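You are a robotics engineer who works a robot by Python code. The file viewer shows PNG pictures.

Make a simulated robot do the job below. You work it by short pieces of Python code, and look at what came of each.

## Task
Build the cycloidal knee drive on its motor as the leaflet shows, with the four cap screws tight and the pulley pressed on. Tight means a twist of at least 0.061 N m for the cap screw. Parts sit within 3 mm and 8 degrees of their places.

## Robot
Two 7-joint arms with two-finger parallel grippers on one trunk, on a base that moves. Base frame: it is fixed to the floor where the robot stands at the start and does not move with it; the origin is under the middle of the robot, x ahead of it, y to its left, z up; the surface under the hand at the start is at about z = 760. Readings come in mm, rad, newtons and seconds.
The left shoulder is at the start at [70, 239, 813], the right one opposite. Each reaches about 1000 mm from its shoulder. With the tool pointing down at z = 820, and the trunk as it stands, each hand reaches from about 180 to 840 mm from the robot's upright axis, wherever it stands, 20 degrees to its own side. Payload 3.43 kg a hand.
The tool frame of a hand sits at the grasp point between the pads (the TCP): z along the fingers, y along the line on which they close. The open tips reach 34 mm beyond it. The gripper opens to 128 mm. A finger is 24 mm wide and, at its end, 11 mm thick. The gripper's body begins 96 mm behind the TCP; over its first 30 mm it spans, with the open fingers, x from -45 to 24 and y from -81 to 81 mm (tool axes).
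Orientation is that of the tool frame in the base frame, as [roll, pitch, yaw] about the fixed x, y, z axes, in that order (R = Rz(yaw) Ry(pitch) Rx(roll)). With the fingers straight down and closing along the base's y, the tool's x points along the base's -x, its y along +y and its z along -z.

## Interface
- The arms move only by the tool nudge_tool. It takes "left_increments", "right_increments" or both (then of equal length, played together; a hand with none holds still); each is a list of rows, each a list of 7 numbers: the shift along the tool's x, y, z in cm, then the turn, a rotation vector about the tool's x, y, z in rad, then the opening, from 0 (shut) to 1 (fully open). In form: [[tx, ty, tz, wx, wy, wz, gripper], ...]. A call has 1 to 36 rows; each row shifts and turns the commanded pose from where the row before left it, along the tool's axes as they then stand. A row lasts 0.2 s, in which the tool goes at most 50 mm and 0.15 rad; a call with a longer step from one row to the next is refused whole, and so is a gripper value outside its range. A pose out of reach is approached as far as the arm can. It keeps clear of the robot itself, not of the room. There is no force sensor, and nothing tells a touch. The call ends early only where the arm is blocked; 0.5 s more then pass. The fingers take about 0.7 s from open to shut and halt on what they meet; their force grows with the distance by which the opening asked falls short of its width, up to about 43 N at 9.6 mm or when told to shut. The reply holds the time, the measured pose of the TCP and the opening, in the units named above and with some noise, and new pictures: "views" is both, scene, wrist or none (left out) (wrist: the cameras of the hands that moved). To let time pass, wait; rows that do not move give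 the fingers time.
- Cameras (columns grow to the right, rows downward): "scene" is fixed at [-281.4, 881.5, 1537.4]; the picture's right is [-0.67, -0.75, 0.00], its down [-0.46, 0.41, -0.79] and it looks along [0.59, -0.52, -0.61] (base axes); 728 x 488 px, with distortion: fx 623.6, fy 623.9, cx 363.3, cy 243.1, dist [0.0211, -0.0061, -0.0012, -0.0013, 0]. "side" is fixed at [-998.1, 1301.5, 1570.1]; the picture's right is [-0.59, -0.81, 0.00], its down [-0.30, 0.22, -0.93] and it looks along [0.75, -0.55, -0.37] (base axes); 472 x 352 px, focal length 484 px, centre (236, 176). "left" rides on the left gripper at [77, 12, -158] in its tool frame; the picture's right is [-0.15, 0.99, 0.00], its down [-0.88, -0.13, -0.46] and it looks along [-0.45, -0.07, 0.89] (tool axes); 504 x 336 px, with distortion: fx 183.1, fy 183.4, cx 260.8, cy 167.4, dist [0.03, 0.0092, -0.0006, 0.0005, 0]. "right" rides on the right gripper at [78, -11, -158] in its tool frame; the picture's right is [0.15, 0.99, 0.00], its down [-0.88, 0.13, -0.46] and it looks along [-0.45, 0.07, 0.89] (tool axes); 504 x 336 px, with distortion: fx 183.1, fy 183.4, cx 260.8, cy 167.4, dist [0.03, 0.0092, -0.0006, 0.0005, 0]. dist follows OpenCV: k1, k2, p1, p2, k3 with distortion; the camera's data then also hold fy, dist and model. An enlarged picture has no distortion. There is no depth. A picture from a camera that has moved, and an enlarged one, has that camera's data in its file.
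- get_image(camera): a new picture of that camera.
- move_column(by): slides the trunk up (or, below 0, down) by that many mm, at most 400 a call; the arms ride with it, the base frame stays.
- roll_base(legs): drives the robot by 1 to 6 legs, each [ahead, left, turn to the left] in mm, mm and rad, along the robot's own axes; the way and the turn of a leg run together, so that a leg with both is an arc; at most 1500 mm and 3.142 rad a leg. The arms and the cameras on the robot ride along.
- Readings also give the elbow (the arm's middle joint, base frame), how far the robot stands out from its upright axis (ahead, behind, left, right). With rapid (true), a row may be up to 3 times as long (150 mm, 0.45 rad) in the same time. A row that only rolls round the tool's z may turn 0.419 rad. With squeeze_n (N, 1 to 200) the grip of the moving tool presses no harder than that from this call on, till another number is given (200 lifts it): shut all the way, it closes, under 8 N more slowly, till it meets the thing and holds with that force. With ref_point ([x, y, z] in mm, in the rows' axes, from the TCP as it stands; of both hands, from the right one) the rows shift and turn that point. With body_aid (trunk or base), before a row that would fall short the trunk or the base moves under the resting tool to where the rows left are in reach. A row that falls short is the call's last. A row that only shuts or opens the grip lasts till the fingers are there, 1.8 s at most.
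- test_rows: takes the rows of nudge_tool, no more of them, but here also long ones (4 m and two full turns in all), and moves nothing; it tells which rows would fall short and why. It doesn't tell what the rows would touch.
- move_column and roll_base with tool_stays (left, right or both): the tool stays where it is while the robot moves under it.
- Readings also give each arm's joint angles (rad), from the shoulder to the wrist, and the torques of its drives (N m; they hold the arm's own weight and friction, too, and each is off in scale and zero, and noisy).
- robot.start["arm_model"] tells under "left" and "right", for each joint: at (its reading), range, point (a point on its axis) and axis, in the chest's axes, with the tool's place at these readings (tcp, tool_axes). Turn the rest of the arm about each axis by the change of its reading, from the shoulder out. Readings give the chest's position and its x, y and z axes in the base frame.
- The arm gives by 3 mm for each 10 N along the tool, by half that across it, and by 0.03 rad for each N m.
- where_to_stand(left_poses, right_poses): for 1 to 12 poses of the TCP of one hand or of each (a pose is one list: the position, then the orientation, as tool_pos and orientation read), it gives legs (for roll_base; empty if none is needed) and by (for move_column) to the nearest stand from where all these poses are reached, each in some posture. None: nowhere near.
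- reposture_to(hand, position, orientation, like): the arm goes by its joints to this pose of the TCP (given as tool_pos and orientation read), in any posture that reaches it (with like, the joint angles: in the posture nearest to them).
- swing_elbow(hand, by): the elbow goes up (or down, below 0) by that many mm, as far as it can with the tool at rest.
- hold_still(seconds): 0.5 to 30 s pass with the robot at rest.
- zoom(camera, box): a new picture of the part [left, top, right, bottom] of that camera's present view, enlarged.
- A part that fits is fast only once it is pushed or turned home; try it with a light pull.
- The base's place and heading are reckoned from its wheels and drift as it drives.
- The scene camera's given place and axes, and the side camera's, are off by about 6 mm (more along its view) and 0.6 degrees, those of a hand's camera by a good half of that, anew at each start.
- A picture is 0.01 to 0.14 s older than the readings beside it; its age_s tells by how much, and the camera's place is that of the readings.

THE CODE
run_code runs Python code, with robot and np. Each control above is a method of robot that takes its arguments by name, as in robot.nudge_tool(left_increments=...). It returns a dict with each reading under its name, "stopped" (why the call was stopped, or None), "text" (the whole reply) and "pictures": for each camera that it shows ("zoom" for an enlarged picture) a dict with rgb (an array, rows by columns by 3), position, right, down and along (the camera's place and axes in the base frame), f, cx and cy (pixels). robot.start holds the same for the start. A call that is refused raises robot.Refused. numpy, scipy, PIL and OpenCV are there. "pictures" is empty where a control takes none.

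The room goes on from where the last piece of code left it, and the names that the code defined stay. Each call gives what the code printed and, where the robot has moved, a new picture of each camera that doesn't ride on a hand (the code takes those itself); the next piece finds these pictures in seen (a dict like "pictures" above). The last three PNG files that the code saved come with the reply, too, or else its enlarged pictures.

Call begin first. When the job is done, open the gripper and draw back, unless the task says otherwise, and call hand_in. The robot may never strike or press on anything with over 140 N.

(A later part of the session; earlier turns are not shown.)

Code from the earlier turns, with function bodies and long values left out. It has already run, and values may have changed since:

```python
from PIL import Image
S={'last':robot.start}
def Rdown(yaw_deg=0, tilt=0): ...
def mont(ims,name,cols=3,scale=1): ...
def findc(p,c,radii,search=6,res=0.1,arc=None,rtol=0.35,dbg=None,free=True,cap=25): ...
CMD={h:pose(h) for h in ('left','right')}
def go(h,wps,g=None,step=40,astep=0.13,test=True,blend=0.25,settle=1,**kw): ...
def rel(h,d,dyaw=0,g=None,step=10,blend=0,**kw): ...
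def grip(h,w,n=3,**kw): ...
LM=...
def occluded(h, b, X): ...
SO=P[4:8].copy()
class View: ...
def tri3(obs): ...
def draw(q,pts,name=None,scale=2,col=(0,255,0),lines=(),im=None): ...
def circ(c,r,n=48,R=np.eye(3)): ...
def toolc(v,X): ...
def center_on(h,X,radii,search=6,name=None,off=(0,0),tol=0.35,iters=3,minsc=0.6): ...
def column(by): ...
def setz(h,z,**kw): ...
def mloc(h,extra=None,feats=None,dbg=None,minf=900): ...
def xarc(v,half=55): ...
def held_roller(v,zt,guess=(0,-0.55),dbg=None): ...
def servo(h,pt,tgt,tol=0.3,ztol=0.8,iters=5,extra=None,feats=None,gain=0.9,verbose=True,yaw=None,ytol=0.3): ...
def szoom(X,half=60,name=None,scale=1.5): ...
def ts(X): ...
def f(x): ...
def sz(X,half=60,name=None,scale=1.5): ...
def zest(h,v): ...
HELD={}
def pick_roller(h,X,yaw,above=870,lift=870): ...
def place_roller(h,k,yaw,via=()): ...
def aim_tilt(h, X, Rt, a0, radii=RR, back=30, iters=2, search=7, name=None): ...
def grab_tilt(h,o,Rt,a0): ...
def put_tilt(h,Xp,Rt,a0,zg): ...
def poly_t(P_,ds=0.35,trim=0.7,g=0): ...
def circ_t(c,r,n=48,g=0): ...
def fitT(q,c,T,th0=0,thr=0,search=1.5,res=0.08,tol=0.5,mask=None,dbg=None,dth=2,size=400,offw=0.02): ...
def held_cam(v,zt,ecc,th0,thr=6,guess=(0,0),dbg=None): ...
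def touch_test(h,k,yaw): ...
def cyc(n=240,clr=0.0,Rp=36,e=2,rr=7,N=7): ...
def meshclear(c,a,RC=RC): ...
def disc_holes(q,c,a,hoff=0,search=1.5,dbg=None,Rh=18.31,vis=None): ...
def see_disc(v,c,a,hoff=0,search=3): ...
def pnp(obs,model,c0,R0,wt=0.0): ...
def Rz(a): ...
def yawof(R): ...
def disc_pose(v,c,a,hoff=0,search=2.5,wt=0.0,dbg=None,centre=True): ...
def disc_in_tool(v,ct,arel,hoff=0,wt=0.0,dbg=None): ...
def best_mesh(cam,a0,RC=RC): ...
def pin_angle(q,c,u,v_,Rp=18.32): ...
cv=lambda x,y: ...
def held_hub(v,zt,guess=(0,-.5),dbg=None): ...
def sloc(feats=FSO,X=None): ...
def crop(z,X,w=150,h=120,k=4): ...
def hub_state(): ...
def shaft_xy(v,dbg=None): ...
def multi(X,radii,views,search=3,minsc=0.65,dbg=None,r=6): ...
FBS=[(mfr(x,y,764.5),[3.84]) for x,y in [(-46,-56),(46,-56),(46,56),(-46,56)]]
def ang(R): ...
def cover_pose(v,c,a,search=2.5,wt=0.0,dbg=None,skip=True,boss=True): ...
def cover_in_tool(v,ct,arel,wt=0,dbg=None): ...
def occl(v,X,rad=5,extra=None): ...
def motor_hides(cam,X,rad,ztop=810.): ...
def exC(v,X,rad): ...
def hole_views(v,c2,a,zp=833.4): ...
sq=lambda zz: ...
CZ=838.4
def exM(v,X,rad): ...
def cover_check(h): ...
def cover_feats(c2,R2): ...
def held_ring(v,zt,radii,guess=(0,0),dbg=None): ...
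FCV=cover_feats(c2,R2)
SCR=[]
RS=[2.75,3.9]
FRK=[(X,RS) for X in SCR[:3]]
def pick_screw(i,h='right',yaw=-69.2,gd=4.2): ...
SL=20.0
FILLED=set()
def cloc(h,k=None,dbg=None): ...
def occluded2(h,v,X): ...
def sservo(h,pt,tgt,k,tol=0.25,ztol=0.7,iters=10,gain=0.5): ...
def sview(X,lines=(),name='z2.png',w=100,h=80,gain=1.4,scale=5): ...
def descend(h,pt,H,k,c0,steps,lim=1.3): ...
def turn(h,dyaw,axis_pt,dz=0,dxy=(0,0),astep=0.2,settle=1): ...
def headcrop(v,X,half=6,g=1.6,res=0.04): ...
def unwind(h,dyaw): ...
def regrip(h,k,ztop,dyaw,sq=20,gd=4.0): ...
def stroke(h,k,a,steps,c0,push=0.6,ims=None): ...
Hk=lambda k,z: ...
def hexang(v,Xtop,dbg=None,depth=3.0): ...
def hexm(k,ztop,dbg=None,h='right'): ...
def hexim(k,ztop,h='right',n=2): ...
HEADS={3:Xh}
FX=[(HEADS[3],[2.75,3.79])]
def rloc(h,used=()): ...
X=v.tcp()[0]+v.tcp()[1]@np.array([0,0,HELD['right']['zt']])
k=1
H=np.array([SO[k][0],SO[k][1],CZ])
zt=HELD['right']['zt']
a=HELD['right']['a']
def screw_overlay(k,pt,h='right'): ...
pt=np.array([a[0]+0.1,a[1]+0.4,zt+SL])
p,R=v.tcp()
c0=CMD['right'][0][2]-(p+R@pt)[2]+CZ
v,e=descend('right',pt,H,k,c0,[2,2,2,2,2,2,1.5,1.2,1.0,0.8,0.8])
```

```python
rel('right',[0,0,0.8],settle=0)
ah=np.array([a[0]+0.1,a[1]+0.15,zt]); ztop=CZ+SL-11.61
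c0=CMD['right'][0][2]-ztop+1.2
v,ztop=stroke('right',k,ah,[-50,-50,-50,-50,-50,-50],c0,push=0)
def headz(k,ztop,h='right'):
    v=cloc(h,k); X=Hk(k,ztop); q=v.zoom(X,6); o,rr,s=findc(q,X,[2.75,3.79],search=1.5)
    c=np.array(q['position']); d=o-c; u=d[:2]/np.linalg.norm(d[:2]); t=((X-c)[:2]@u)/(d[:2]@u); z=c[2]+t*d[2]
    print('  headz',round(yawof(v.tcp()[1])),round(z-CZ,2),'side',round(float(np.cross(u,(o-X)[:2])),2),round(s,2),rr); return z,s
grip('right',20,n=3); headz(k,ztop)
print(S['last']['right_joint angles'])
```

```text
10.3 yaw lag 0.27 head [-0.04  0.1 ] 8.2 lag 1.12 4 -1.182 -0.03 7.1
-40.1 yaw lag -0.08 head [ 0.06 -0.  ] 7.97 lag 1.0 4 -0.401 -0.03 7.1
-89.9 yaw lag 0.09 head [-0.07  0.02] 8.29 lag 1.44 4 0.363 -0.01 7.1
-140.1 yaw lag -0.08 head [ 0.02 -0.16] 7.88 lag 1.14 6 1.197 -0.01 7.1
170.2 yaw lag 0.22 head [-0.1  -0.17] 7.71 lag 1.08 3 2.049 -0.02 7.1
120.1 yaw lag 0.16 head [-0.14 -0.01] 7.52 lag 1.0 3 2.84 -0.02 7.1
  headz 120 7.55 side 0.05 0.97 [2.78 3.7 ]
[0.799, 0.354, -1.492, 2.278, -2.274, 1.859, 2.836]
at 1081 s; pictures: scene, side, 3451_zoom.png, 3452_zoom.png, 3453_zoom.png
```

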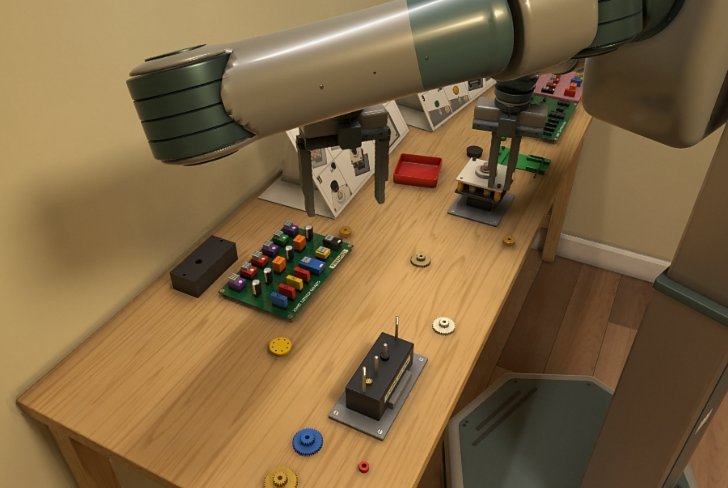

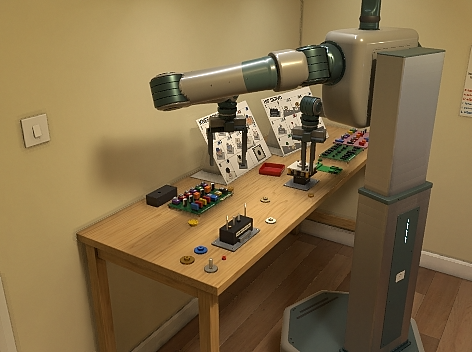

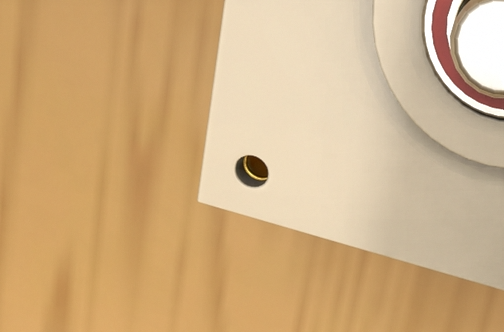

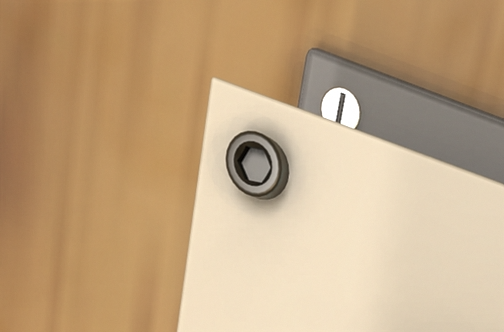

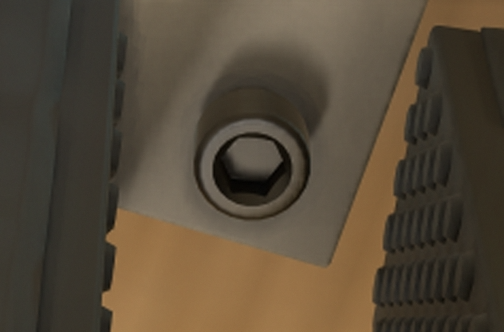

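```python
def runin(k,ztop,n,sq=20,span=300):
    for i in range(n):
        v,a=regrip('right',k,ztop,span,sq=sq,gd=4.3); c0=CMD['right'][0][2]-ztop
        v,z1=stroke('right',k,a,[-span/5]*5,c0,push=0.3)
        grip('right',20,n=3); z2,s=headz(k,z1)
        ztop=z2 if s>0.8 and abs(z2-z1)<0.8 else z1
        if ztop-CZ<5.55: break
    return ztop
ztop=runin(k,CZ+7.55,3)
Image.fromarray(headcrop(cloc('right',k),Hk(k,ztop))).save('m.png')
```

```text
servo n 5 0.064 [ 0.56 -0.67 -2.44]
  servo n 5 0.065 [-0.15 -0.9  -0.72]
  servo n 5 0.063 [ 0.06 -0.47  0.38]
  servo n 5 0.062 [-0.18 -0.5   0.08]
  servo n 5 0.062 [ 0.14  0.1  -0.3 ]
 regrip w 7.1 [-0.69  0.33 31.46]
0.4 yaw lag 0.38 head [ 0.28 -0.04] 7.23 lag 0.12 3 -0.963 -0.04 7.1
-60.0 yaw lag 0.05 head [ 0.01 -0.13] 7.15 lag 0.16 3 -0.033 -0.05 7.1
-120.1 yaw lag -0.07 head [-0.1  -0.11] 7.29 lag 0.44 5 0.883 -0.02 7.1
-179.6 yaw lag 0.44 head [-0.06 -0.07] 7.13 lag 0.41 3 1.852 -0.03 7.0
120.1 yaw lag 0.16 head [-0.06  0.04] 6.79 lag 0.21 3 2.824 0.0 6.6
  headz 120 7.04 side 0.05 0.97 [2.78 3.78]
  servo n 5 0.064 [ 0.23  0.22 -2.2 ]
  servo n 5 0.062 [ 0.43  0.07 -0.38]
  servo n 5 0.065 [ 0.33 -0.1  -0.69]
  servo n 5 0.063 [-0.81  0.43 -0.07]
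  servo n 5 0.069 [-0.52 -0.27 -0.36]
  servo n 5 0.071 [-0.43 -0.44 -0.43]
  servo n 5 0.065 [-0.08  0.23  0.2 ]
 regrip w 6.8 [ 0.06  0.37 31.27]
0.3 yaw lag 0.3 head [ 0.09 -0.09] 6.8 lag 0.19 3 -0.967 -0.02 6.8
-60.0 yaw lag 0.06 head [-0.03  0.03] 6.58 lag 0.12 3 -0.04 -0.04 6.8
-119.5 yaw lag 0.54 head [ 0.09 -0.03] 6.76 lag 0.42 5 0.871 -0.03 6.8
-179.5 yaw lag 0.56 head [ 0.03 -0.16] 6.53 lag 0.33 3 1.85 -0.02 6.8
120.1 yaw lag 0.16 head [-0.02 -0.03] 6.21 lag 0.15 3 2.826 -0.04 6.8
  headz 120 6.26 side 0.06 0.97 [2.78 3.68]
  servo n 5 0.067 [ 0.8   0.13 -3.45]
  servo n 5 0.067 [ 0.04 -0.34  0.42]
 regrip w 6.8 [-0.06  0.28 31.26]
0.7 yaw lag 0.72 head [ 0.11 -0.18] 6.0 lag 0.17 3 -0.969 -0.01 6.8
-59.7 yaw lag 0.36 head [ 0.17 -0.09] 5.77 lag 0.07 3 -0.045 -0.1 6.8
-119.5 yaw lag 0.52 head [-0.18 -0.  ] 6.04 lag 0.48 4 0.867 -0.02 6.8
-179.5 yaw lag 0.47 head [-0.08 -0.08] 5.65 lag 0.22 3 1.848 -0.04 6.8
120.3 yaw lag 0.31 head [0.06 0.14] 5.49 lag 0.19 3 2.82 -0.03 6.8
  headz 120 5.69 side 0.03 0.97 [2.78 3.7 ]
at 1149 s; pictures: scene, side, m.png
```

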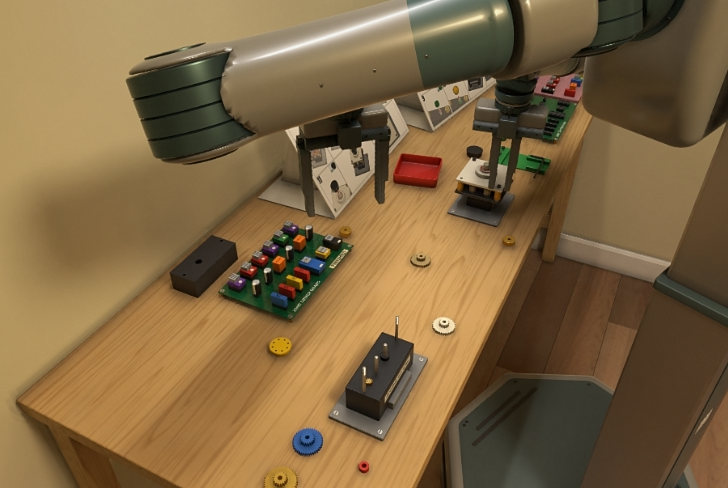

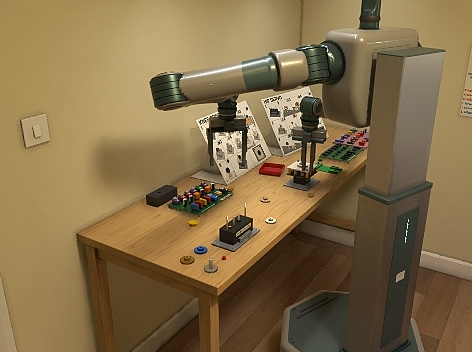

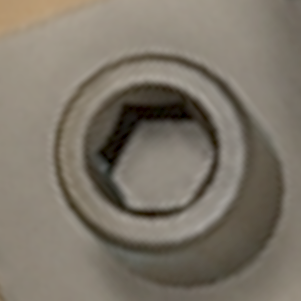

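```python
def hexa(k,ztop,n=2,h='right',ims=None):
    an=[]
    for i in range(n):
        v=cloc(h,k); X=Hk(k,ztop); q=v.zoom(X,6); r=hexang(v,X); an.append((r[0],r[2]))
    if ims is not None: ims.append(headcrop(v,X))
    th=np.angle(np.sum([s**4*np.exp(1j*np.deg2rad(t)*6) for t,s in an]))/6*180/np.pi%60
    print('  hex',round(th,1),[(float(t),s) for t,s in an]); return th
def tighten(k,ztop,spans,sq=32,ims=None):
    th=hexa(k,ztop,ims=ims)
    for sp in spans:
        v,a=regrip('right',k,ztop,sp,sq=sq,gd=4.4); c0=CMD['right'][0][2]-ztop
        n=max(2,int(np.ceil(sp/35))); v,z1=stroke('right',k,a,[-sp/n]*n,c0,push=0.1)
        grip('right',22,n=3); z2,s=headz(k,z1); ztop=max(CZ+5.15,z2 if s>0.8 and abs(z2-z1)<0.8 else z1)
        t2=hexa(k,ztop,ims=ims); d=(th-t2+8)%60-8; print('== span',sp,'(mod 60:',sp%60,') socket turned',round(d,1)); th=t2
    return ztop
ims=[]
ztop=tighten(k,ztop,[210,150,90],ims=ims)
mont(ims,'m.png',cols=4)
```

```text
hex 2.3 [(2.3, 0.92), (2.2, 0.9)]
  servo n 4 0.01 [-0.12 -0.57 -1.91]
  servo n 4 0.012 [ 0.04 -0.14 -1.34]
  servo n 4 0.017 [ 0.12  0.26 -0.19]
 regrip w 7.1 [ 0.13  0.34 31.86]
-64.5 yaw lag 0.52 head [-0.04  0.01] 5.55 lag 0.03 3 0.157 -0.03 7.1
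-99.8 yaw lag 0.26 head [-0.11  0.11] 5.94 lag 0.5 4 0.702 -0.03 7.1
-134.8 yaw lag 0.24 head [ 0.04 -0.07] 5.56 lag 0.19 6 1.239 -0.02 7.1
-169.8 yaw lag 0.24 head [-0.08  0.03] 5.64 lag 0.35 3 1.775 -0.01 7.1
155.2 yaw lag 0.21 head [-0.06 -0.04] 5.26 lag 0.06 3 2.3 -0.02 7.1
120.5 yaw lag 0.49 head [0.01 0.01] 5.27 lag 0.14 3 2.812 -0.01 7.0
  headz 120 5.2 side 0.08 0.96 [2.78 3.8 ]
  hex 46.6 [(46.4, 0.94), (46.8, 0.94)]
== span 210 (mod 60: 30 ) socket turned 15.7
  servo n 4 0.058 [ 1.05  0.38 -2.46]
  servo n 4 0.06 [ 0.54 -0.09 -1.35]
  servo n 4 0.062 [ 0.26  0.06 -0.37]
 regrip w 7.2 [ 0.48  0.48 31.16]
-119.3 yaw lag 0.71 head [ 0.05 -0.07] 5.11 lag 0.08 4 0.993 0.01 7.1
-149.2 yaw lag 0.8 head [ 0.08 -0.13] 4.84 lag -0.12 5 1.461 0.01 7.2
-179.5 yaw lag 0.51 head [ 0.1  -0.22] 4.72 lag -0.17 3 1.916 0.02 7.2
150.4 yaw lag 0.44 head [ 0.05 -0.23] 4.95 lag 0.12 3 2.367 0.01 7.2
120.4 yaw lag 0.4 head [-0.08 -0.09] 4.95 lag 0.19 3 2.805 -0.01 7.2
  headz 120 5.03 side 0.06 0.96 [2.78 3.74]
  hex 33.9 [(32.0, 0.92), (36.0, 0.89)]
== span 150 (mod 60: 30 ) socket turned 12.7
  servo n 5 0.034 [-0.96 -2.36 -1.88]
  servo n 5 0.042 [ 0.02 -0.86 -1.26]
  servo n 5 0.037 [-0.2   0.68  0.36]
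  servo n 5 0.04 [0.04 0.05 0.31]
 regrip w 6.8 [ 0.04  0.26 31.42]
-179.4 yaw lag 0.63 head [0.37 0.01] 5.09 lag 0.11 3 1.909 0.0 7.0
150.5 yaw lag 0.53 head [ 0.19 -0.08] 5.38 lag 0.46 3 2.363 -0.03 7.2
120.6 yaw lag 0.62 head [ 0.35 -0.46] 5.23 lag 0.38 3 2.806 0.05 7.1
  headz 120 5.11 side 0.09 0.98 [2.77 3.8 ]
  hex 18.7 [(18.8, 0.86), (18.5, 0.81)]
== span 90 (mod 60: 30 ) socket turned 15.2
at 1197 s; pictures: scene, side, m.png
```

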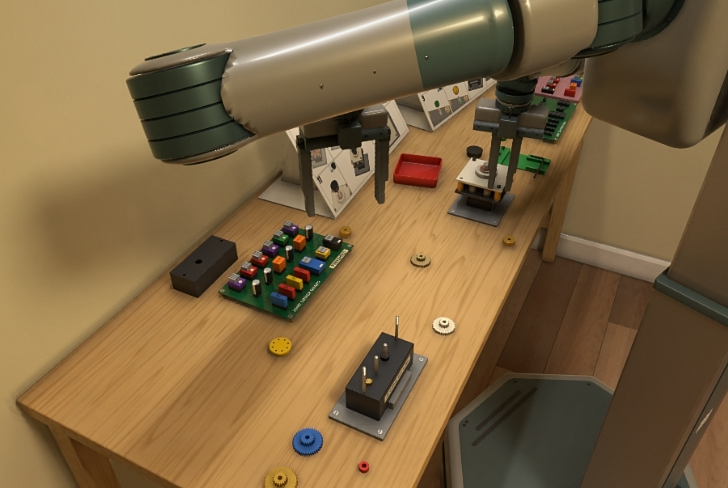

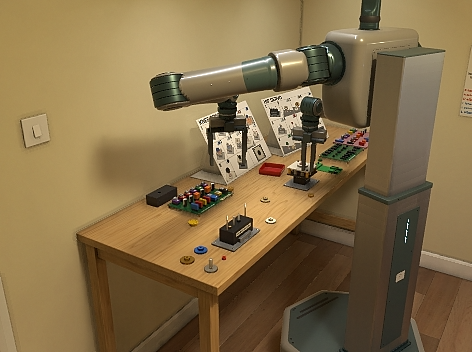

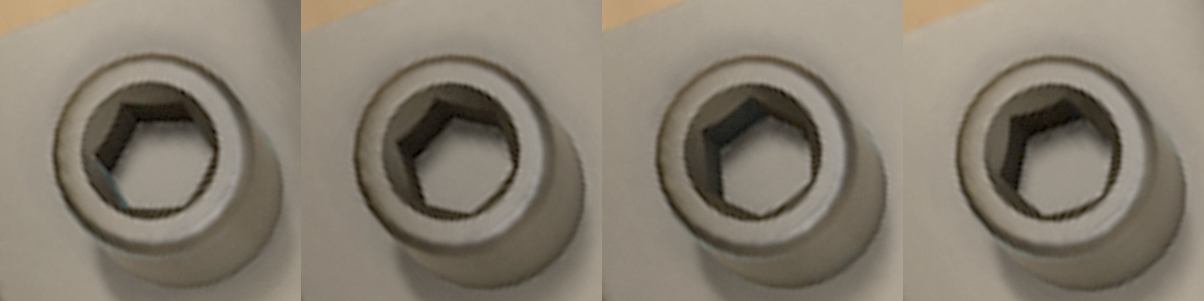

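```python
ims=[]
ztop=tighten(k,ztop,[40,40],ims=ims)
mont(ims,'m.png',cols=4)
```

```text
hex 18.5 [(19.1, 0.81), (18.0, 0.83)]
  servo n 3 0.024 [-0.02 -0.19 -2.15]
  servo n 3 0.028 [ 0.37  0.43 -0.64]
  servo n 3 0.027 [0.11 0.34 0.22]
 regrip w 7.0 [-0.07  0.26 31.36]
140.8 yaw lag 0.83 head [ 0.09 -0.14] 5.19 lag 0.18 3 2.512 0.03 6.6
120.8 yaw lag 0.85 head [-0.19  0.44] 5.06 lag 0.1 3 2.808 0.02 7.0
  headz 120 5.05 side 0.08 0.96 [2.78 3.7 ]
  hex 18.6 [(18.5, 0.97), (18.7, 0.97)]
== span 40 (mod 60: 40 ) socket turned -0.1
  servo n 3 0.017 [-0.05  0.46 -2.2 ]
  servo n 3 0.031 [-0.82  0.18 -0.79]
  servo n 3 0.033 [-0.39 -0.52 -0.  ]
  servo n 3 0.03 [-0.28 -0.58 -0.01]
  servo n 3 0.03 [ 0.17  0.04 -0.32]
 regrip w 7.1 [ 0.34  0.27 32.06]
140.4 yaw lag 0.38 head [-0.38  0.31] 5.52 lag 0.51 3 2.515 0.01 6.3
120.5 yaw lag 0.54 head [-0.13  0.3 ] 5.49 lag 0.53 3 2.808 0.07 6.3
  headz 120 5.14 side 0.05 0.96 [2.77 3.8 ]
  hex 5.3 [(4.9, 0.89), (5.7, 0.92)]
== span 40 (mod 60: 40 ) socket turned 13.3
at 1217 s; pictures: scene, side, m.png
```

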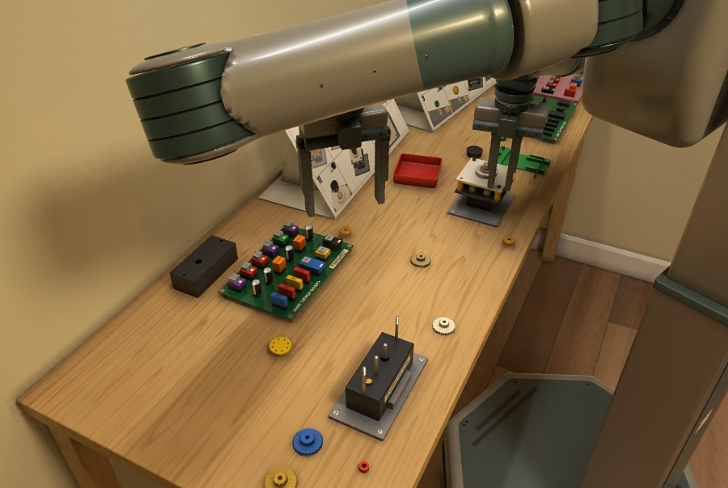

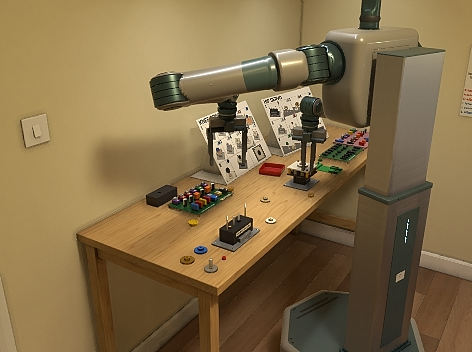

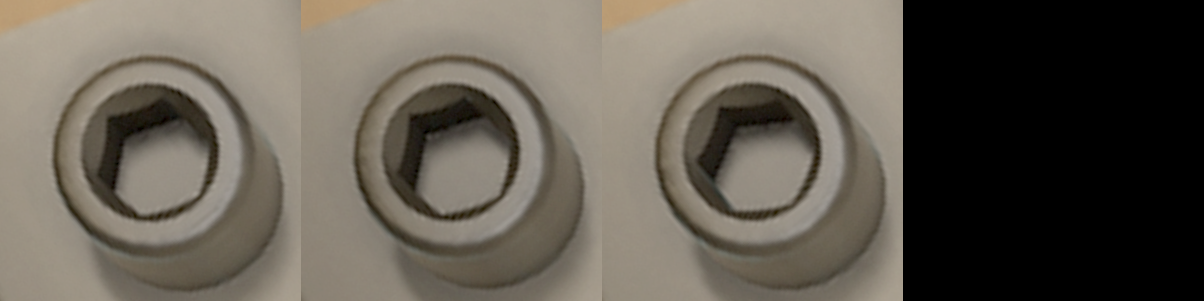

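```python
def tlog(a,n=10,st=-4,h='right'):
    T=[]
    for i in range(n):
        turn(h,st,a,settle=0); T.append(S['last'][h+'_joint torques'][6])
    return np.array(T)
rel('right',[0,0,8],settle=0); unwind('right',50)
T0=tlog(np.array([0,0.25,0]),12); print('free',T0,T0[2:].mean(),T0[2:].std())
rel('right',[0,0,-8],settle=0); turn('right',-2,[0,0.25,0])
ims=[]; th=hexa(k,ztop,ims=ims)
v,a=regrip('right',k,ztop,48,sq=200,gd=4.3)
T1=tlog(a,12); print('grip',T1,T1[2:].mean(),T1[2:].std(),S['last']['right_grip_width'])
grip('right',22,n=3); th2=hexa(k,ztop,ims=ims); print((th-th2+8)%60-8)
mont(ims,'m.png',cols=4)
```

```text
free [-0.03 -0.04 -0.03 -0.02 -0.03 -0.04 -0.04 -0.03 -0.03 -0.04 -0.02 -0.02] -0.030000000000000006 0.007745966692414835
  hex 5.2 [(5.5, 0.86), (4.8, 0.78)]
  servo n 3 0.018 [ 0.35  0.7  -2.46]
  servo n 3 0.02 [-0.33  0.36 -1.01]
  servo n 3 0.026 [ 0.13 -0.23 -0.31]
 regrip w 7.0 [ 0.29  0.23 31.9 ]
grip [ 0.05  0.08  0.04  0.03 -0.01  0.02  0.01  0.   -0.02  0.    0.04  0.05] 0.016000000000000004 0.02244994432064365 6.1
  hex 2.2 [(2.3, 0.9), (2.1, 0.92)]
3.021913444200269
at 1245 s; pictures: scene, side, m.png
```

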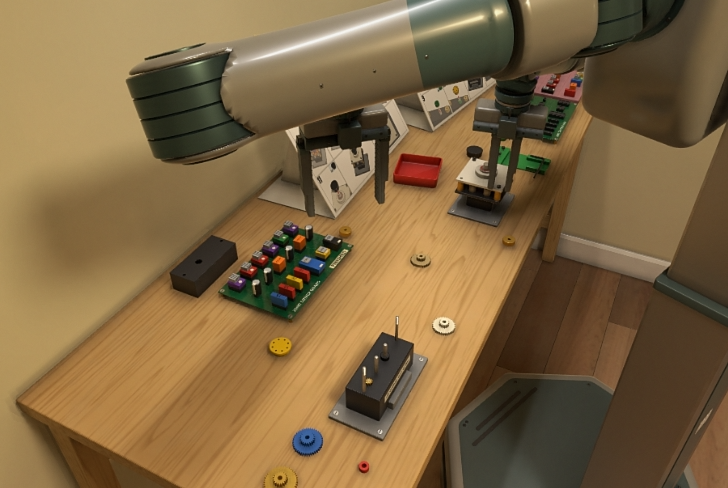

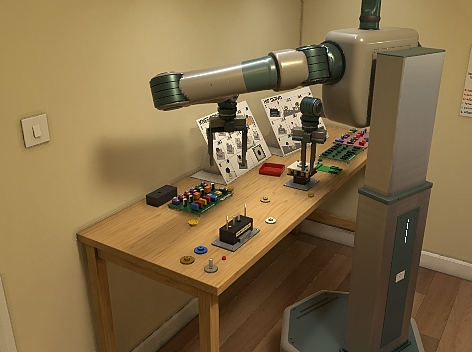

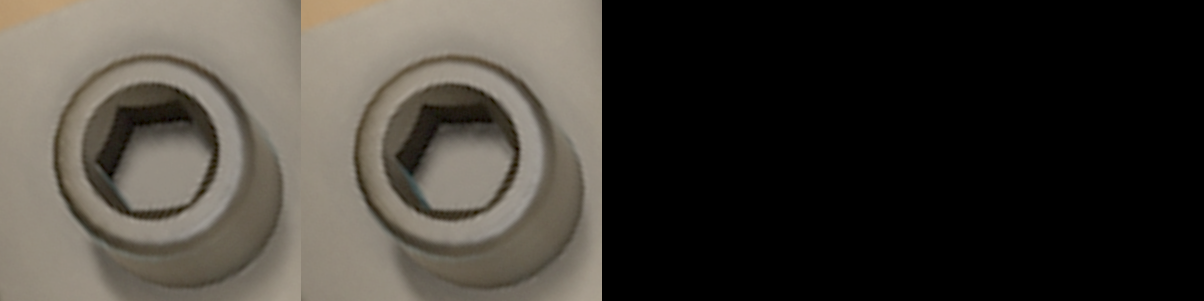

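```python
def final(k,ztop,n=2,gd=4.2,ims=None):
    th=hexa(k,ztop,ims=ims)
    for i in range(n):
        v,a=regrip('right',k,ztop,40,sq=200,gd=gd)
        T1=tlog(a,8,-5); w=S['last']['right_grip_width']
        grip('right',22,n=3); t2=hexa(k,ztop,ims=ims); d=(th-t2+8)%60-8; th=t2
        print('== twist over free',T1+0.03,'w',w,'socket turned',round(d,1))
        if d<5: break
    return d
final(k,ztop,2)
def record(k):
    global FX
    FILLED.add(k); grip('right',50,n=2); rel('right',[0,0,28],settle=2)
    views=[]; X=Hk(k,CZ+5.15)
    for dy in [0,90,90]:
        if dy: unwind('right',dy); rel('right',[0,0,0],settle=2)
        v=cloc('right',k); q=v.zoom(X,9); views.append(v); print(v.n,round(v.e,3),round(yawof(v.tcp()[1])))
    Xh=multi(X,RS,views,minsc=0.4); print('head',Xh[2]-CZ); HEADS[k]=Xh
    FX=[(HEADS[j],[2.75,3.79]) for j in HEADS]
record(1)
p,R=CMD['right']; print(p,yawof(R),S['last']['right_joint angles'])
```

```text
hex 2.6 [(3.0, 0.89), (2.2, 0.89)]
  servo n 3 0.027 [ 0.39  0.03 -1.95]
  servo n 3 0.026 [ 0.18  0.   -0.3 ]
 regrip w 7.2 [ 0.13  0.24 32.05]
  hex 0.8 [(0.7, 0.97), (1.0, 0.97)]
== twist over free [ 0.08  0.09  0.04  0.02  0.04 -0.04  0.   -0.01] w 6.1 socket turned 1.8
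3 0.039 120
6 0.041 -150
4 0.024 -60
[324.86 -29.81 843.75] [-40.01  39.93  10.36] [0.03 0.01 0.02] [2.78 3.8 ]
head 5.350070391996383
[327.45 -29.97 898.79] -60.01438696810649 [1.414, 0.229, -2.07, 2.321, -2.07, 1.306, 0.108]
at 1263 s; pictures: scene, side, 4138_zoom.png, 4139_zoom.png, 4140_zoom.png
```

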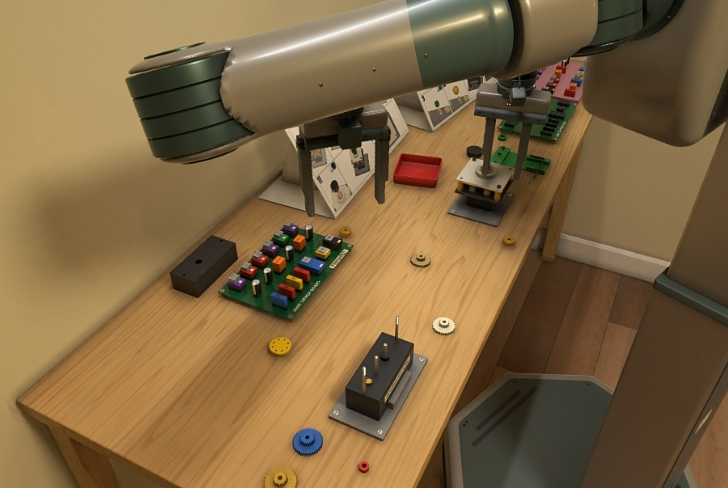

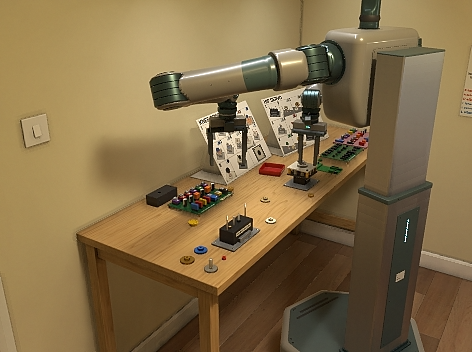

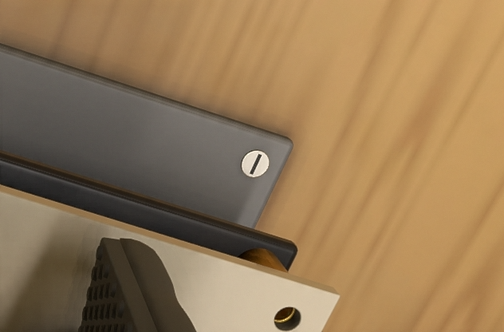

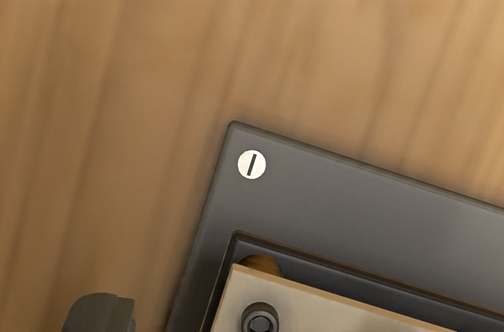

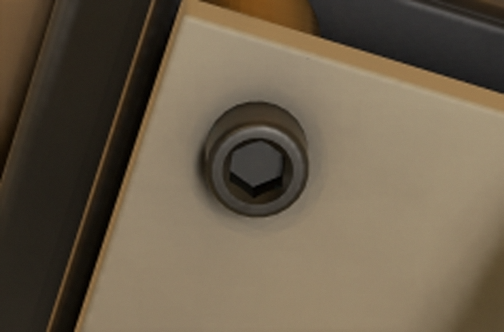

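```python
def fetch(i,k):
    p,R=CMD['right']
    go('right',[([p[0],p[1],925],Rdown(-69.2)),([SCR[i][0],SCR[i][1],925],Rdown(-69.2))],g=20/128,step=25)
    v=pick_screw(i)
    if not 6<S['last']['right_grip_width']<9: raise RuntimeError('no screw')
    H=Hk(k,CZ); zt=HELD['right']['zt']; a=HELD['right']['a']; p,R=CMD['right']
    go('right',[([p[0],p[1],915],None),([H[0],H[1],915],Rdown(-20)),([H[0],H[1],CZ+zt+SL+12],Rdown(30))],step=20,settle=2)
    pt=np.array([a[0],a[1],zt+SL]); screw_overlay(k,pt); return H,zt,a
k=0
H,zt,a=fetch(2,k)
```

```text
dev [-4.02  1.82  4.2 ] [ 0.14 -0.04  0.47]
dev [-1.02  0.72  5.3 ] [ 0.03 -0.09  0.47]
 aim 0 0.97 [-1.15  0.98  0.  ] [-1.28  1.28 18.82]
 aim 0 0.94 [-0.18  0.31  0.  ] [ 1.5  -0.07 -0.57]
 aim 0 0.95 [ 0.74 -0.28  0.  ] [ 0.57 -0.56 -0.38]
 aim 0 0.94 [ 0.72 -0.45  0.  ] [-0.05 -0.31 -0.07]
 w 7.1 zt 32.019776312546696
 held [-1.11  0.34 32.02] [2.8  3.77] 0.63 7.1
held [-0.92  0.37 32.02] [3.04 4.02] 0.35 4
tip [ 0.56  0.62 14.11]
 scene 4 [ 0.03 -0.15] [0.29 0.57]
at 1281 s; pictures: scene, side, m.png, z2.png
```

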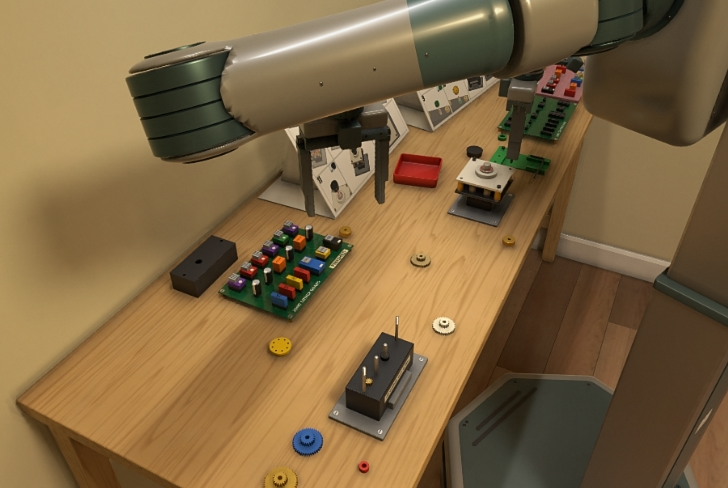

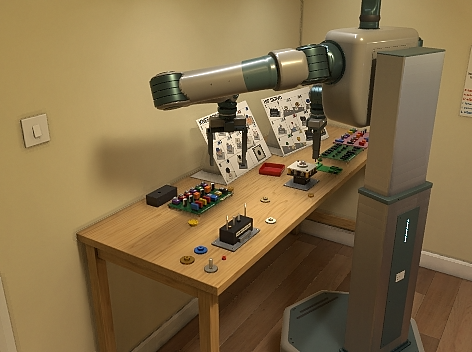

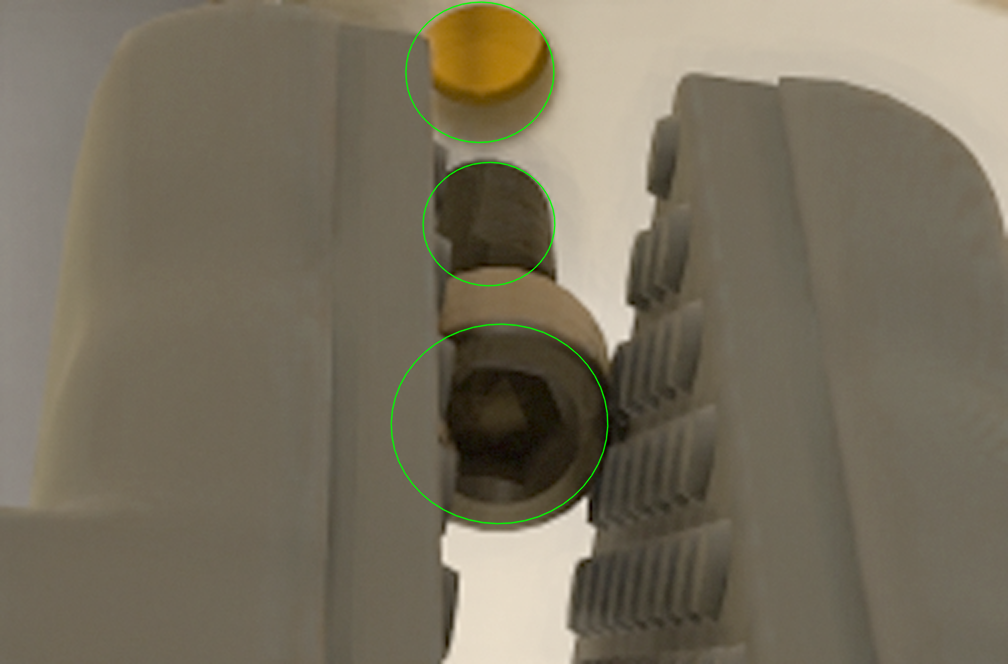

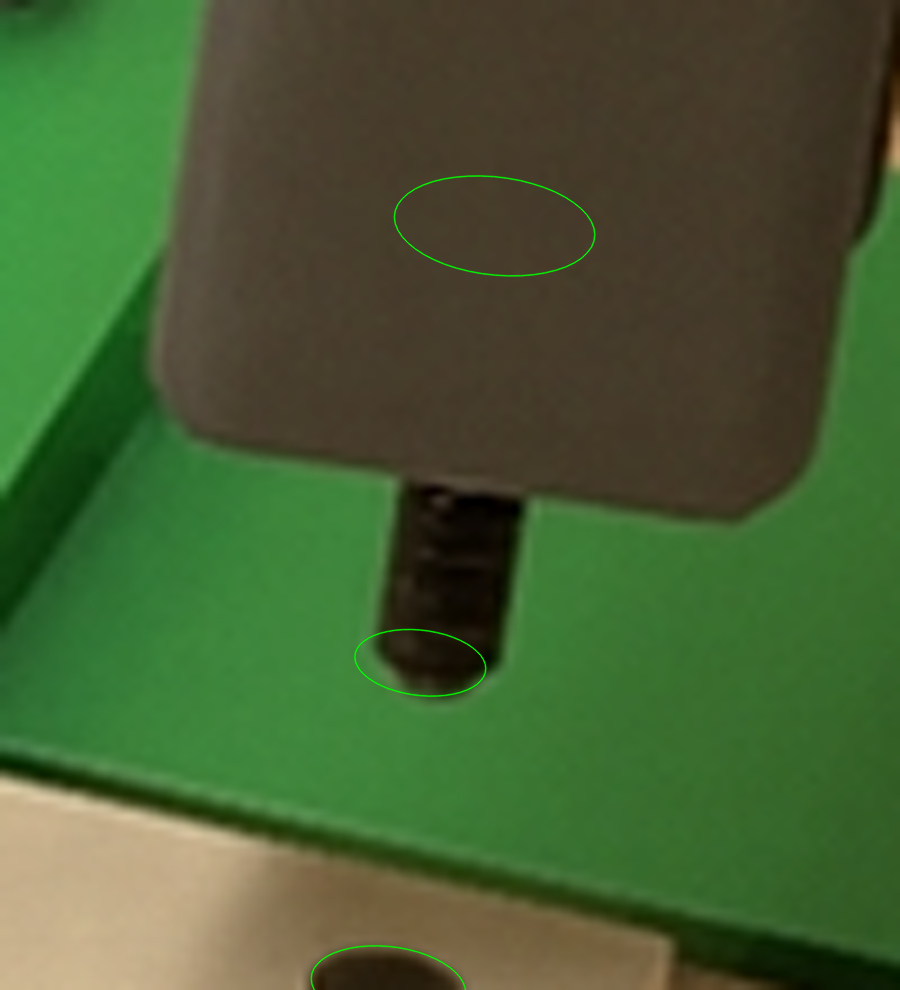

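```python
zt=30.9; a=np.array([-0.6,0.33,zt]); HELD['right']=dict(zt=zt,a=a)
pt=np.array([-0.45,0.3,zt+SL])
turn('right',30,pt)
v,d=sservo('right',pt,H+[0,0,3],k)
p,R=v.tcp(); c0=CMD['right'][0][2]-(p+R@pt)[2]+CZ
v,e=descend('right',pt,H,k,c0,[2,2,2,2,2,2,1.5,1.2,1.0,0.8,0.8],lim=1.5)
print(S['last']['right_joint angles'])
Image.fromarray(v.zoom(Hk(k,CZ+8),20)['rgb']).save('m.png')
```

```text
servo n 4 0.036 [  0.33   0.94 -13.29]
  servo n 4 0.038 [-0.53 -1.38 -2.64]
  servo n 4 0.032 [-0.34  0.52 -0.7 ]
  servo n 4 0.031 [-0.24  0.28  0.21]
  servo n 5 0.044 [0.13 0.19 1.17]
  servo n 5 0.051 [-0.06  0.22 -0.02]
cmd 1.02 tip [-0.01  0.36  1.2 ] lag 0.18 (array([-0.45,  0.28, 30.9 ]), array([2.92, 4.  ]), 0.37)
cmd -0.98 tip [ 0.29  0.14 -0.65] lag 0.33 (array([-0.47,  0.29, 30.9 ]), array([2.91, 3.99]), 0.38)
cmd -2.98 tip [ 0.08 -0.46 -2.77] lag 0.21 (array([-0.47,  0.29, 30.9 ]), array([2.9 , 3.99]), 0.4)
cmd -4.98 tip [-0.09  0.34 -4.6 ] lag 0.38 (array([-0.47,  0.31, 30.9 ]), array([2.92, 3.98]), 0.38)
cmd -6.98 tip [ 0.18  0.11 -6.93] lag 0.04 (array([-0.48,  0.29, 30.9 ]), array([2.91, 3.98]), 0.39)
cmd -8.98 tip [-0.33 -0.28 -8.98] lag -0.01 (array([-0.49,  0.31, 30.9 ]), array([2.9 , 3.97]), 0.37)
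cmd -10.48 tip [ -0.09   0.17 -10.76] lag -0.28 (array([-0.46,  0.29, 30.9 ]), array([2.9 , 3.98]), 0.36)
cmd -11.68 tip [ -0.06  -0.22 -11.26] lag 0.42 (array([-0.3 ,  0.28, 30.9 ]), array([2.87, 3.98]), 0.35)
cmd -12.68 tip [ -0.05  -0.2  -11.27] lag 1.41 (array([-0.29,  0.28, 30.9 ]), array([2.89, 3.98]), 0.33)
cmd -13.48 tip [ -0.04  -0.21 -11.27] lag 2.21 (array([-0.28,  0.26, 30.9 ]), array([2.91, 3.98]), 0.34)
[1.499, 0.387, -2.241, 2.323, -2.136, 1.138, -2.1]
at 1296 s; pictures: scene, side, m.png
```

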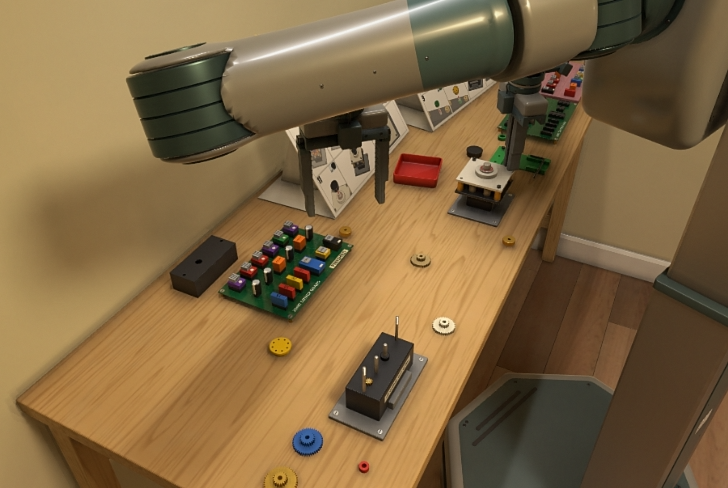

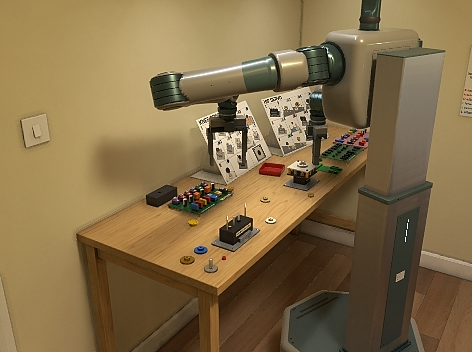

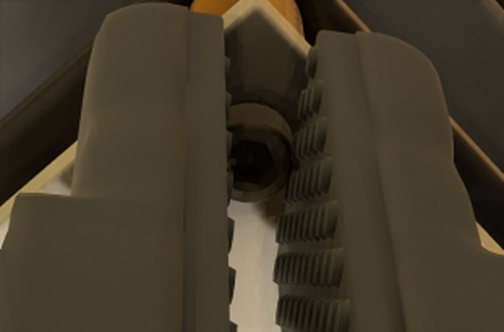

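```python
rel('right',[0,0,1.0],settle=0)
ah=np.array([-0.35,0.3,zt]); ztop=CZ+SL-11.27
c0=CMD['right'][0][2]-ztop+1.2
v,ztop=stroke('right',k,ah,[-50,-50,-50,-50,-50,-50],c0,push=0)
grip('right',20,n=3); z2,s=headz(k,ztop)
assert s>0.8 and abs(z2-ztop)<1.2
ztop=runin(k,z2,3)
Image.fromarray(headcrop(cloc('right',k),Hk(k,ztop))).save('m.png')
```

```text
10.1 yaw lag 0.14 head [-0.14  0.05] 8.54 lag 1.12 5 -1.344 -0.01 7.1
-39.8 yaw lag 0.25 head [-0.13  0.06] 8.62 lag 1.31 4 -0.565 0.01 7.1
-89.9 yaw lag 0.11 head [-0.03  0.11] 8.46 lag 1.27 3 0.216 -0.02 7.1
-140.0 yaw lag 0.01 head [0.11 0.02] 8.32 lag 1.23 4 0.997 -0.02 7.1
170.2 yaw lag 0.25 head [ 0.03 -0.05] 8.19 lag 1.21 5 1.792 -0.03 7.3
120.3 yaw lag 0.36 head [ 0.1  -0.14] 8.09 lag 1.23 4 2.637 -0.03 7.3
  headz 120 7.76 side 0.05 0.98 [2.76 3.81]
  servo n 4 0.036 [-0.21  0.52 -1.3 ]
  servo n 4 0.032 [ 0.01 -0.21 -0.99]
  servo n 4 0.03 [ 0.05  0.39 -0.12]
 regrip w 7.2 [-0.24  0.38 31.59]
0.4 yaw lag 0.44 head [0.   0.13] 7.52 lag 0.19 4 -1.196 -0.02 7.1
-59.4 yaw lag 0.6 head [ 0.06 -0.05] 7.7 lag 0.51 3 -0.262 -0.01 6.7
-119.7 yaw lag 0.29 head [ 0.03 -0.04] 7.46 lag 0.4 4 0.684 -0.05 6.7
-179.9 yaw lag 0.15 head [ 0.03 -0.08] 7.31 lag 0.38 5 1.634 -0.03 6.7
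119.8 yaw lag -0.15 head [0.   0.01] 7.15 lag 0.36 4 2.618 0.01 6.7
  headz 120 7.18 side 0.08 0.96 [2.77 3.68]
  servo n 3 0.02 [-0.24 -0.59 -2.93]
  servo n 3 0.021 [-0.3   0.08 -1.34]
  servo n 3 0.031 [-0.57  0.11  0.64]
  servo n 4 0.029 [ 0.33 -0.01  0.53]
  servo n 4 0.024 [ 0.17 -0.16  0.1 ]
 regrip w 6.8 [ 0.46  0.36 30.99]
0.3 yaw lag 0.35 head [-0.07  0.06] 6.81 lag 0.06 4 -1.204 -0.03 6.8
-59.8 yaw lag 0.24 head [ 0.02 -0.09] 7.11 lag 0.5 3 -0.262 -0.03 6.8
-120.0 yaw lag 0.06 head [ 0.04 -0.13] 6.73 lag 0.25 4 0.677 -0.01 6.8
179.9 yaw lag -0.05 head [-0.18 -0.06] 6.68 lag 0.33 5 1.641 0.0 6.8
120.1 yaw lag 0.11 head [-0.11  0.1 ] 6.58 lag 0.37 4 2.621 0.02 6.8
  headz 120 6.44 side 0.04 0.98 [2.77 3.68]
  servo n 3 0.012 [ 0.8  -1.32 -4.23]
  servo n 3 0.031 [-0.29  0.76 -0.78]
  servo n 3 0.019 [-0.03 -0.01  0.3 ]
 regrip w 7.0 [ 0.51  0.38 30.56]
0.5 yaw lag 0.51 head [-0.15  0.09] 6.06 lag 0.05 4 -1.197 -0.03 7.0
-59.7 yaw lag 0.35 head [-0.02 -0.11] 6.4 lag 0.52 3 -0.264 -0.02 7.0
-119.5 yaw lag 0.51 head [-0.01 -0.13] 5.97 lag 0.22 4 0.668 -0.03 7.0
-179.4 yaw lag 0.58 head [-0.1  -0.17] 5.85 lag 0.24 5 1.623 -0.03 7.0
120.6 yaw lag 0.67 head [-0.07  0.03] 5.7 lag 0.22 4 2.606 -0.03 7.0
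  headz 120 5.85 side 0.06 0.97 [2.78 3.7 ]
at 1374 s; pictures: scene, side, m.png
```

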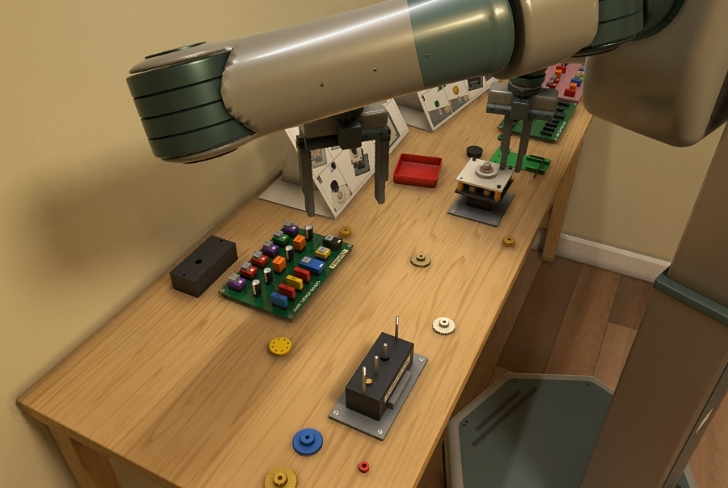

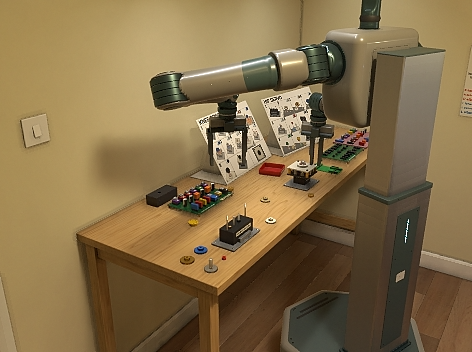

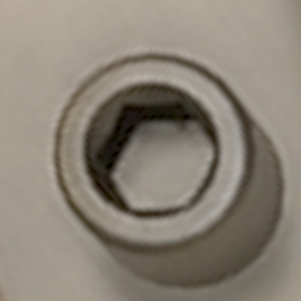

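```python
ztop=tighten(k,ztop,[260])
def final(k,ztop,n=2,gd=4.3,ims=None,need=2):
    th=hexa(k,ztop,ims=ims); still=0
    for i in range(n):
        v,a=regrip('right',k,ztop,40,sq=200,gd=gd)
        T1=tlog(a,8,-5); w=S['last']['right_grip_width']
        grip('right',22,n=3); z2,s=headz(k,ztop); t2=hexa(k,ztop,ims=ims); d=(th-t2+8)%60-8; th=t2
        if s>0.8 and abs(z2-ztop)<0.5: ztop=max(CZ+5.15,z2)
        print('== twist over free',T1+0.03,'w',w,'socket turned',round(d,1))
        still=still+1 if d<5 else 0
        if still>=need: break
    return ztop
ims=[]
ztop=final(k,ztop,6,ims=ims)
mont(ims,'m.png',cols=4)
```

```text
hex 1.8 [(1.8, 0.97), (1.8, 0.94)]
  servo n 4 0.044 [ 0.89 -0.39 -1.52]
  servo n 4 0.04 [ 0.05 -0.05 -0.91]
  servo n 4 0.041 [-0.09 -0.38 -0.33]
 regrip w 7.0 [ 0.39  0.21 31.39]
-12.0 yaw lag 0.49 head [-0.08 -0.03] 5.73 lag 0.05 4 -0.927 -0.01 6.9
-44.7 yaw lag 0.29 head [-0.14 -0.09] 6.19 lag 0.58 3 -0.422 -0.02 6.9
-77.0 yaw lag 0.49 head [-0.1  -0.03] 6.06 lag 0.52 3 0.082 -0.01 6.7
-109.4 yaw lag 0.64 head [-0.05 -0.02] 5.76 lag 0.29 4 0.581 -0.04 6.7
-141.9 yaw lag 0.58 head [-0.03  0.04] 5.75 lag 0.35 4 1.087 -0.02 6.6
-174.4 yaw lag 0.67 head [0.09 0.  ] 5.66 lag 0.34 6 1.599 -0.03 6.6
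153.1 yaw lag 0.63 head [ 0.12 -0.04] 5.69 lag 0.44 5 2.1 -0.04 6.6
120.6 yaw lag 0.61 head [ 0.11 -0.07] 5.58 lag 0.4 4 2.627 0.0 6.6
  headz 120 5.23 side 0.03 0.97 [2.77 3.69]
  hex 0.1 [(59.9, 0.97), (0.2, 0.97)]
== span 260 (mod 60: 20 ) socket turned 1.7
  hex 0.2 [(0.1, 0.97), (0.3, 0.97)]
  servo n 5 0.042 [-0.02 -0.01 -3.79]
  servo n 5 0.043 [ 0.35 -0.61 -0.49]
  servo n 5 0.041 [ 0.57 -0.74 -0.18]
  servo n 5 0.043 [-0.41 -0.13  0.44]
  servo n 5 0.045 [-0.    0.53  0.07]
  servo n 5 0.043 [-0.8  -0.13 -0.2 ]
  servo n 5 0.041 [ 0.07 -0.28  0.21]
 regrip w 7.1 [ 0.32  0.27 31.28]
  headz 121 5.28 side 0.12 0.97 [2.77 3.79]
  hex 11.2 [(11.3, 0.89), (11.2, 0.89)]
== twist over free [0.01 0.03 0.04 0.   0.01 0.03 0.03 0.06] w 7.0 socket turned 49.0
  servo n 5 0.042 [-0.54  0.29 -2.34]
  servo n 5 0.042 [ 0.02 -0.28 -0.96]
  servo n 5 0.049 [ 0.43  0.24 -0.13]
  servo n 5 0.046 [0.22 0.15 0.37]
 regrip w 7.0 [ 0.17  0.29 31.25]
  headz 120 5.24 side 0.06 0.98 [2.78 3.8 ]
  hex 55.5 [(55.5, 0.92), (55.5, 0.94)]
== twist over free [ 0.03  0.05  0.03  0.02  0.03  0.04  0.04 -0.01] w 7.0 socket turned 15.8
  servo n 5 0.043 [ 0.42  0.12 -2.32]
  servo n 5 0.041 [-0.01 -0.12 -0.37]
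 regrip w 6.9 [-0.13  0.29 31.27]
  headz 120 5.11 side 0.09 0.97 [2.78 3.8 ]
  hex 18.2 [(18.0, 0.97), (18.4, 0.94)]
== twist over free [0.06 0.06 0.06 0.04 0.05 0.07 0.07 0.01] w 6.9 socket turned 37.3
  servo n 5 0.039 [-0.22  0.04 -2.47]
  servo n 5 0.043 [ 0.26  0.64 -1.09]
  servo n 5 0.042 [ 0.44 -0.03 -0.12]
  servo n 5 0.045 [-0.01  0.03  0.09]
 regrip w 6.9 [-0.04  0.27 31.73]
  headz 120 5.19 side 0.05 0.97 [2.77 3.79]
  hex 8.0 [(8.0, 0.94), (8.0, 0.94)]
== twist over free [0.01 0.04 0.02 0.07 0.05 0.05 0.06 0.03] w 6.5 socket turned 10.2
  servo n 5 0.046 [-0.41 -0.53 -2.49]
  servo n 5 0.042 [-0.13  0.23 -1.27]
  servo n 5 0.045 [-0.38  0.26  0.45]
  servo n 5 0.043 [-0.36  0.26  0.59]
  servo n 5 0.045 [-0.56  0.21 -0.67]
  servo n 5 0.04 [-0.16 -0.48 -0.24]
  servo n 5 0.043 [ 0.67 -0.55  0.28]
 regrip w 6.9 [ 1.19  0.29 31.18]
  headz 120 5.11 side 0.04 0.97 [2.78 3.64]
  hex 5.8 [(4.7, 0.94), (7.0, 0.92)]
== twist over free [0.06 0.03 0.01 0.01 0.03 0.02 0.04 0.06] w 6.3 socket turned 2.2
  servo n 5 0.043 [ 0.38 -0.33 -2.6 ]
  servo n 5 0.046 [ 0.13 -0.37 -1.14]
  servo n 5 0.045 [-0.12 -0.41  0.45]
  servo n 5 0.042 [-0.1  -0.33  0.76]
  servo n 5 0.043 [0.32 0.38 0.34]
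  servo n 5 0.046 [-0.12  0.37 -1.09]
  servo n 5 0.045 [-0.18 -0.09 -0.53]
 regrip w 6.8 [ 0.21  0.28 31.88]
  headz 121 5.13 side 0.05 0.97 [2.77 3.68]
  hex 2.4 [(2.2, 0.94), (2.6, 0.94)]
== twist over free [ 0.05  0.05  0.03  0.02  0.02 -0.02  0.05  0.06] w 6.4 socket turned 3.4
at 1481 s; pictures: scene, side, m.png
```

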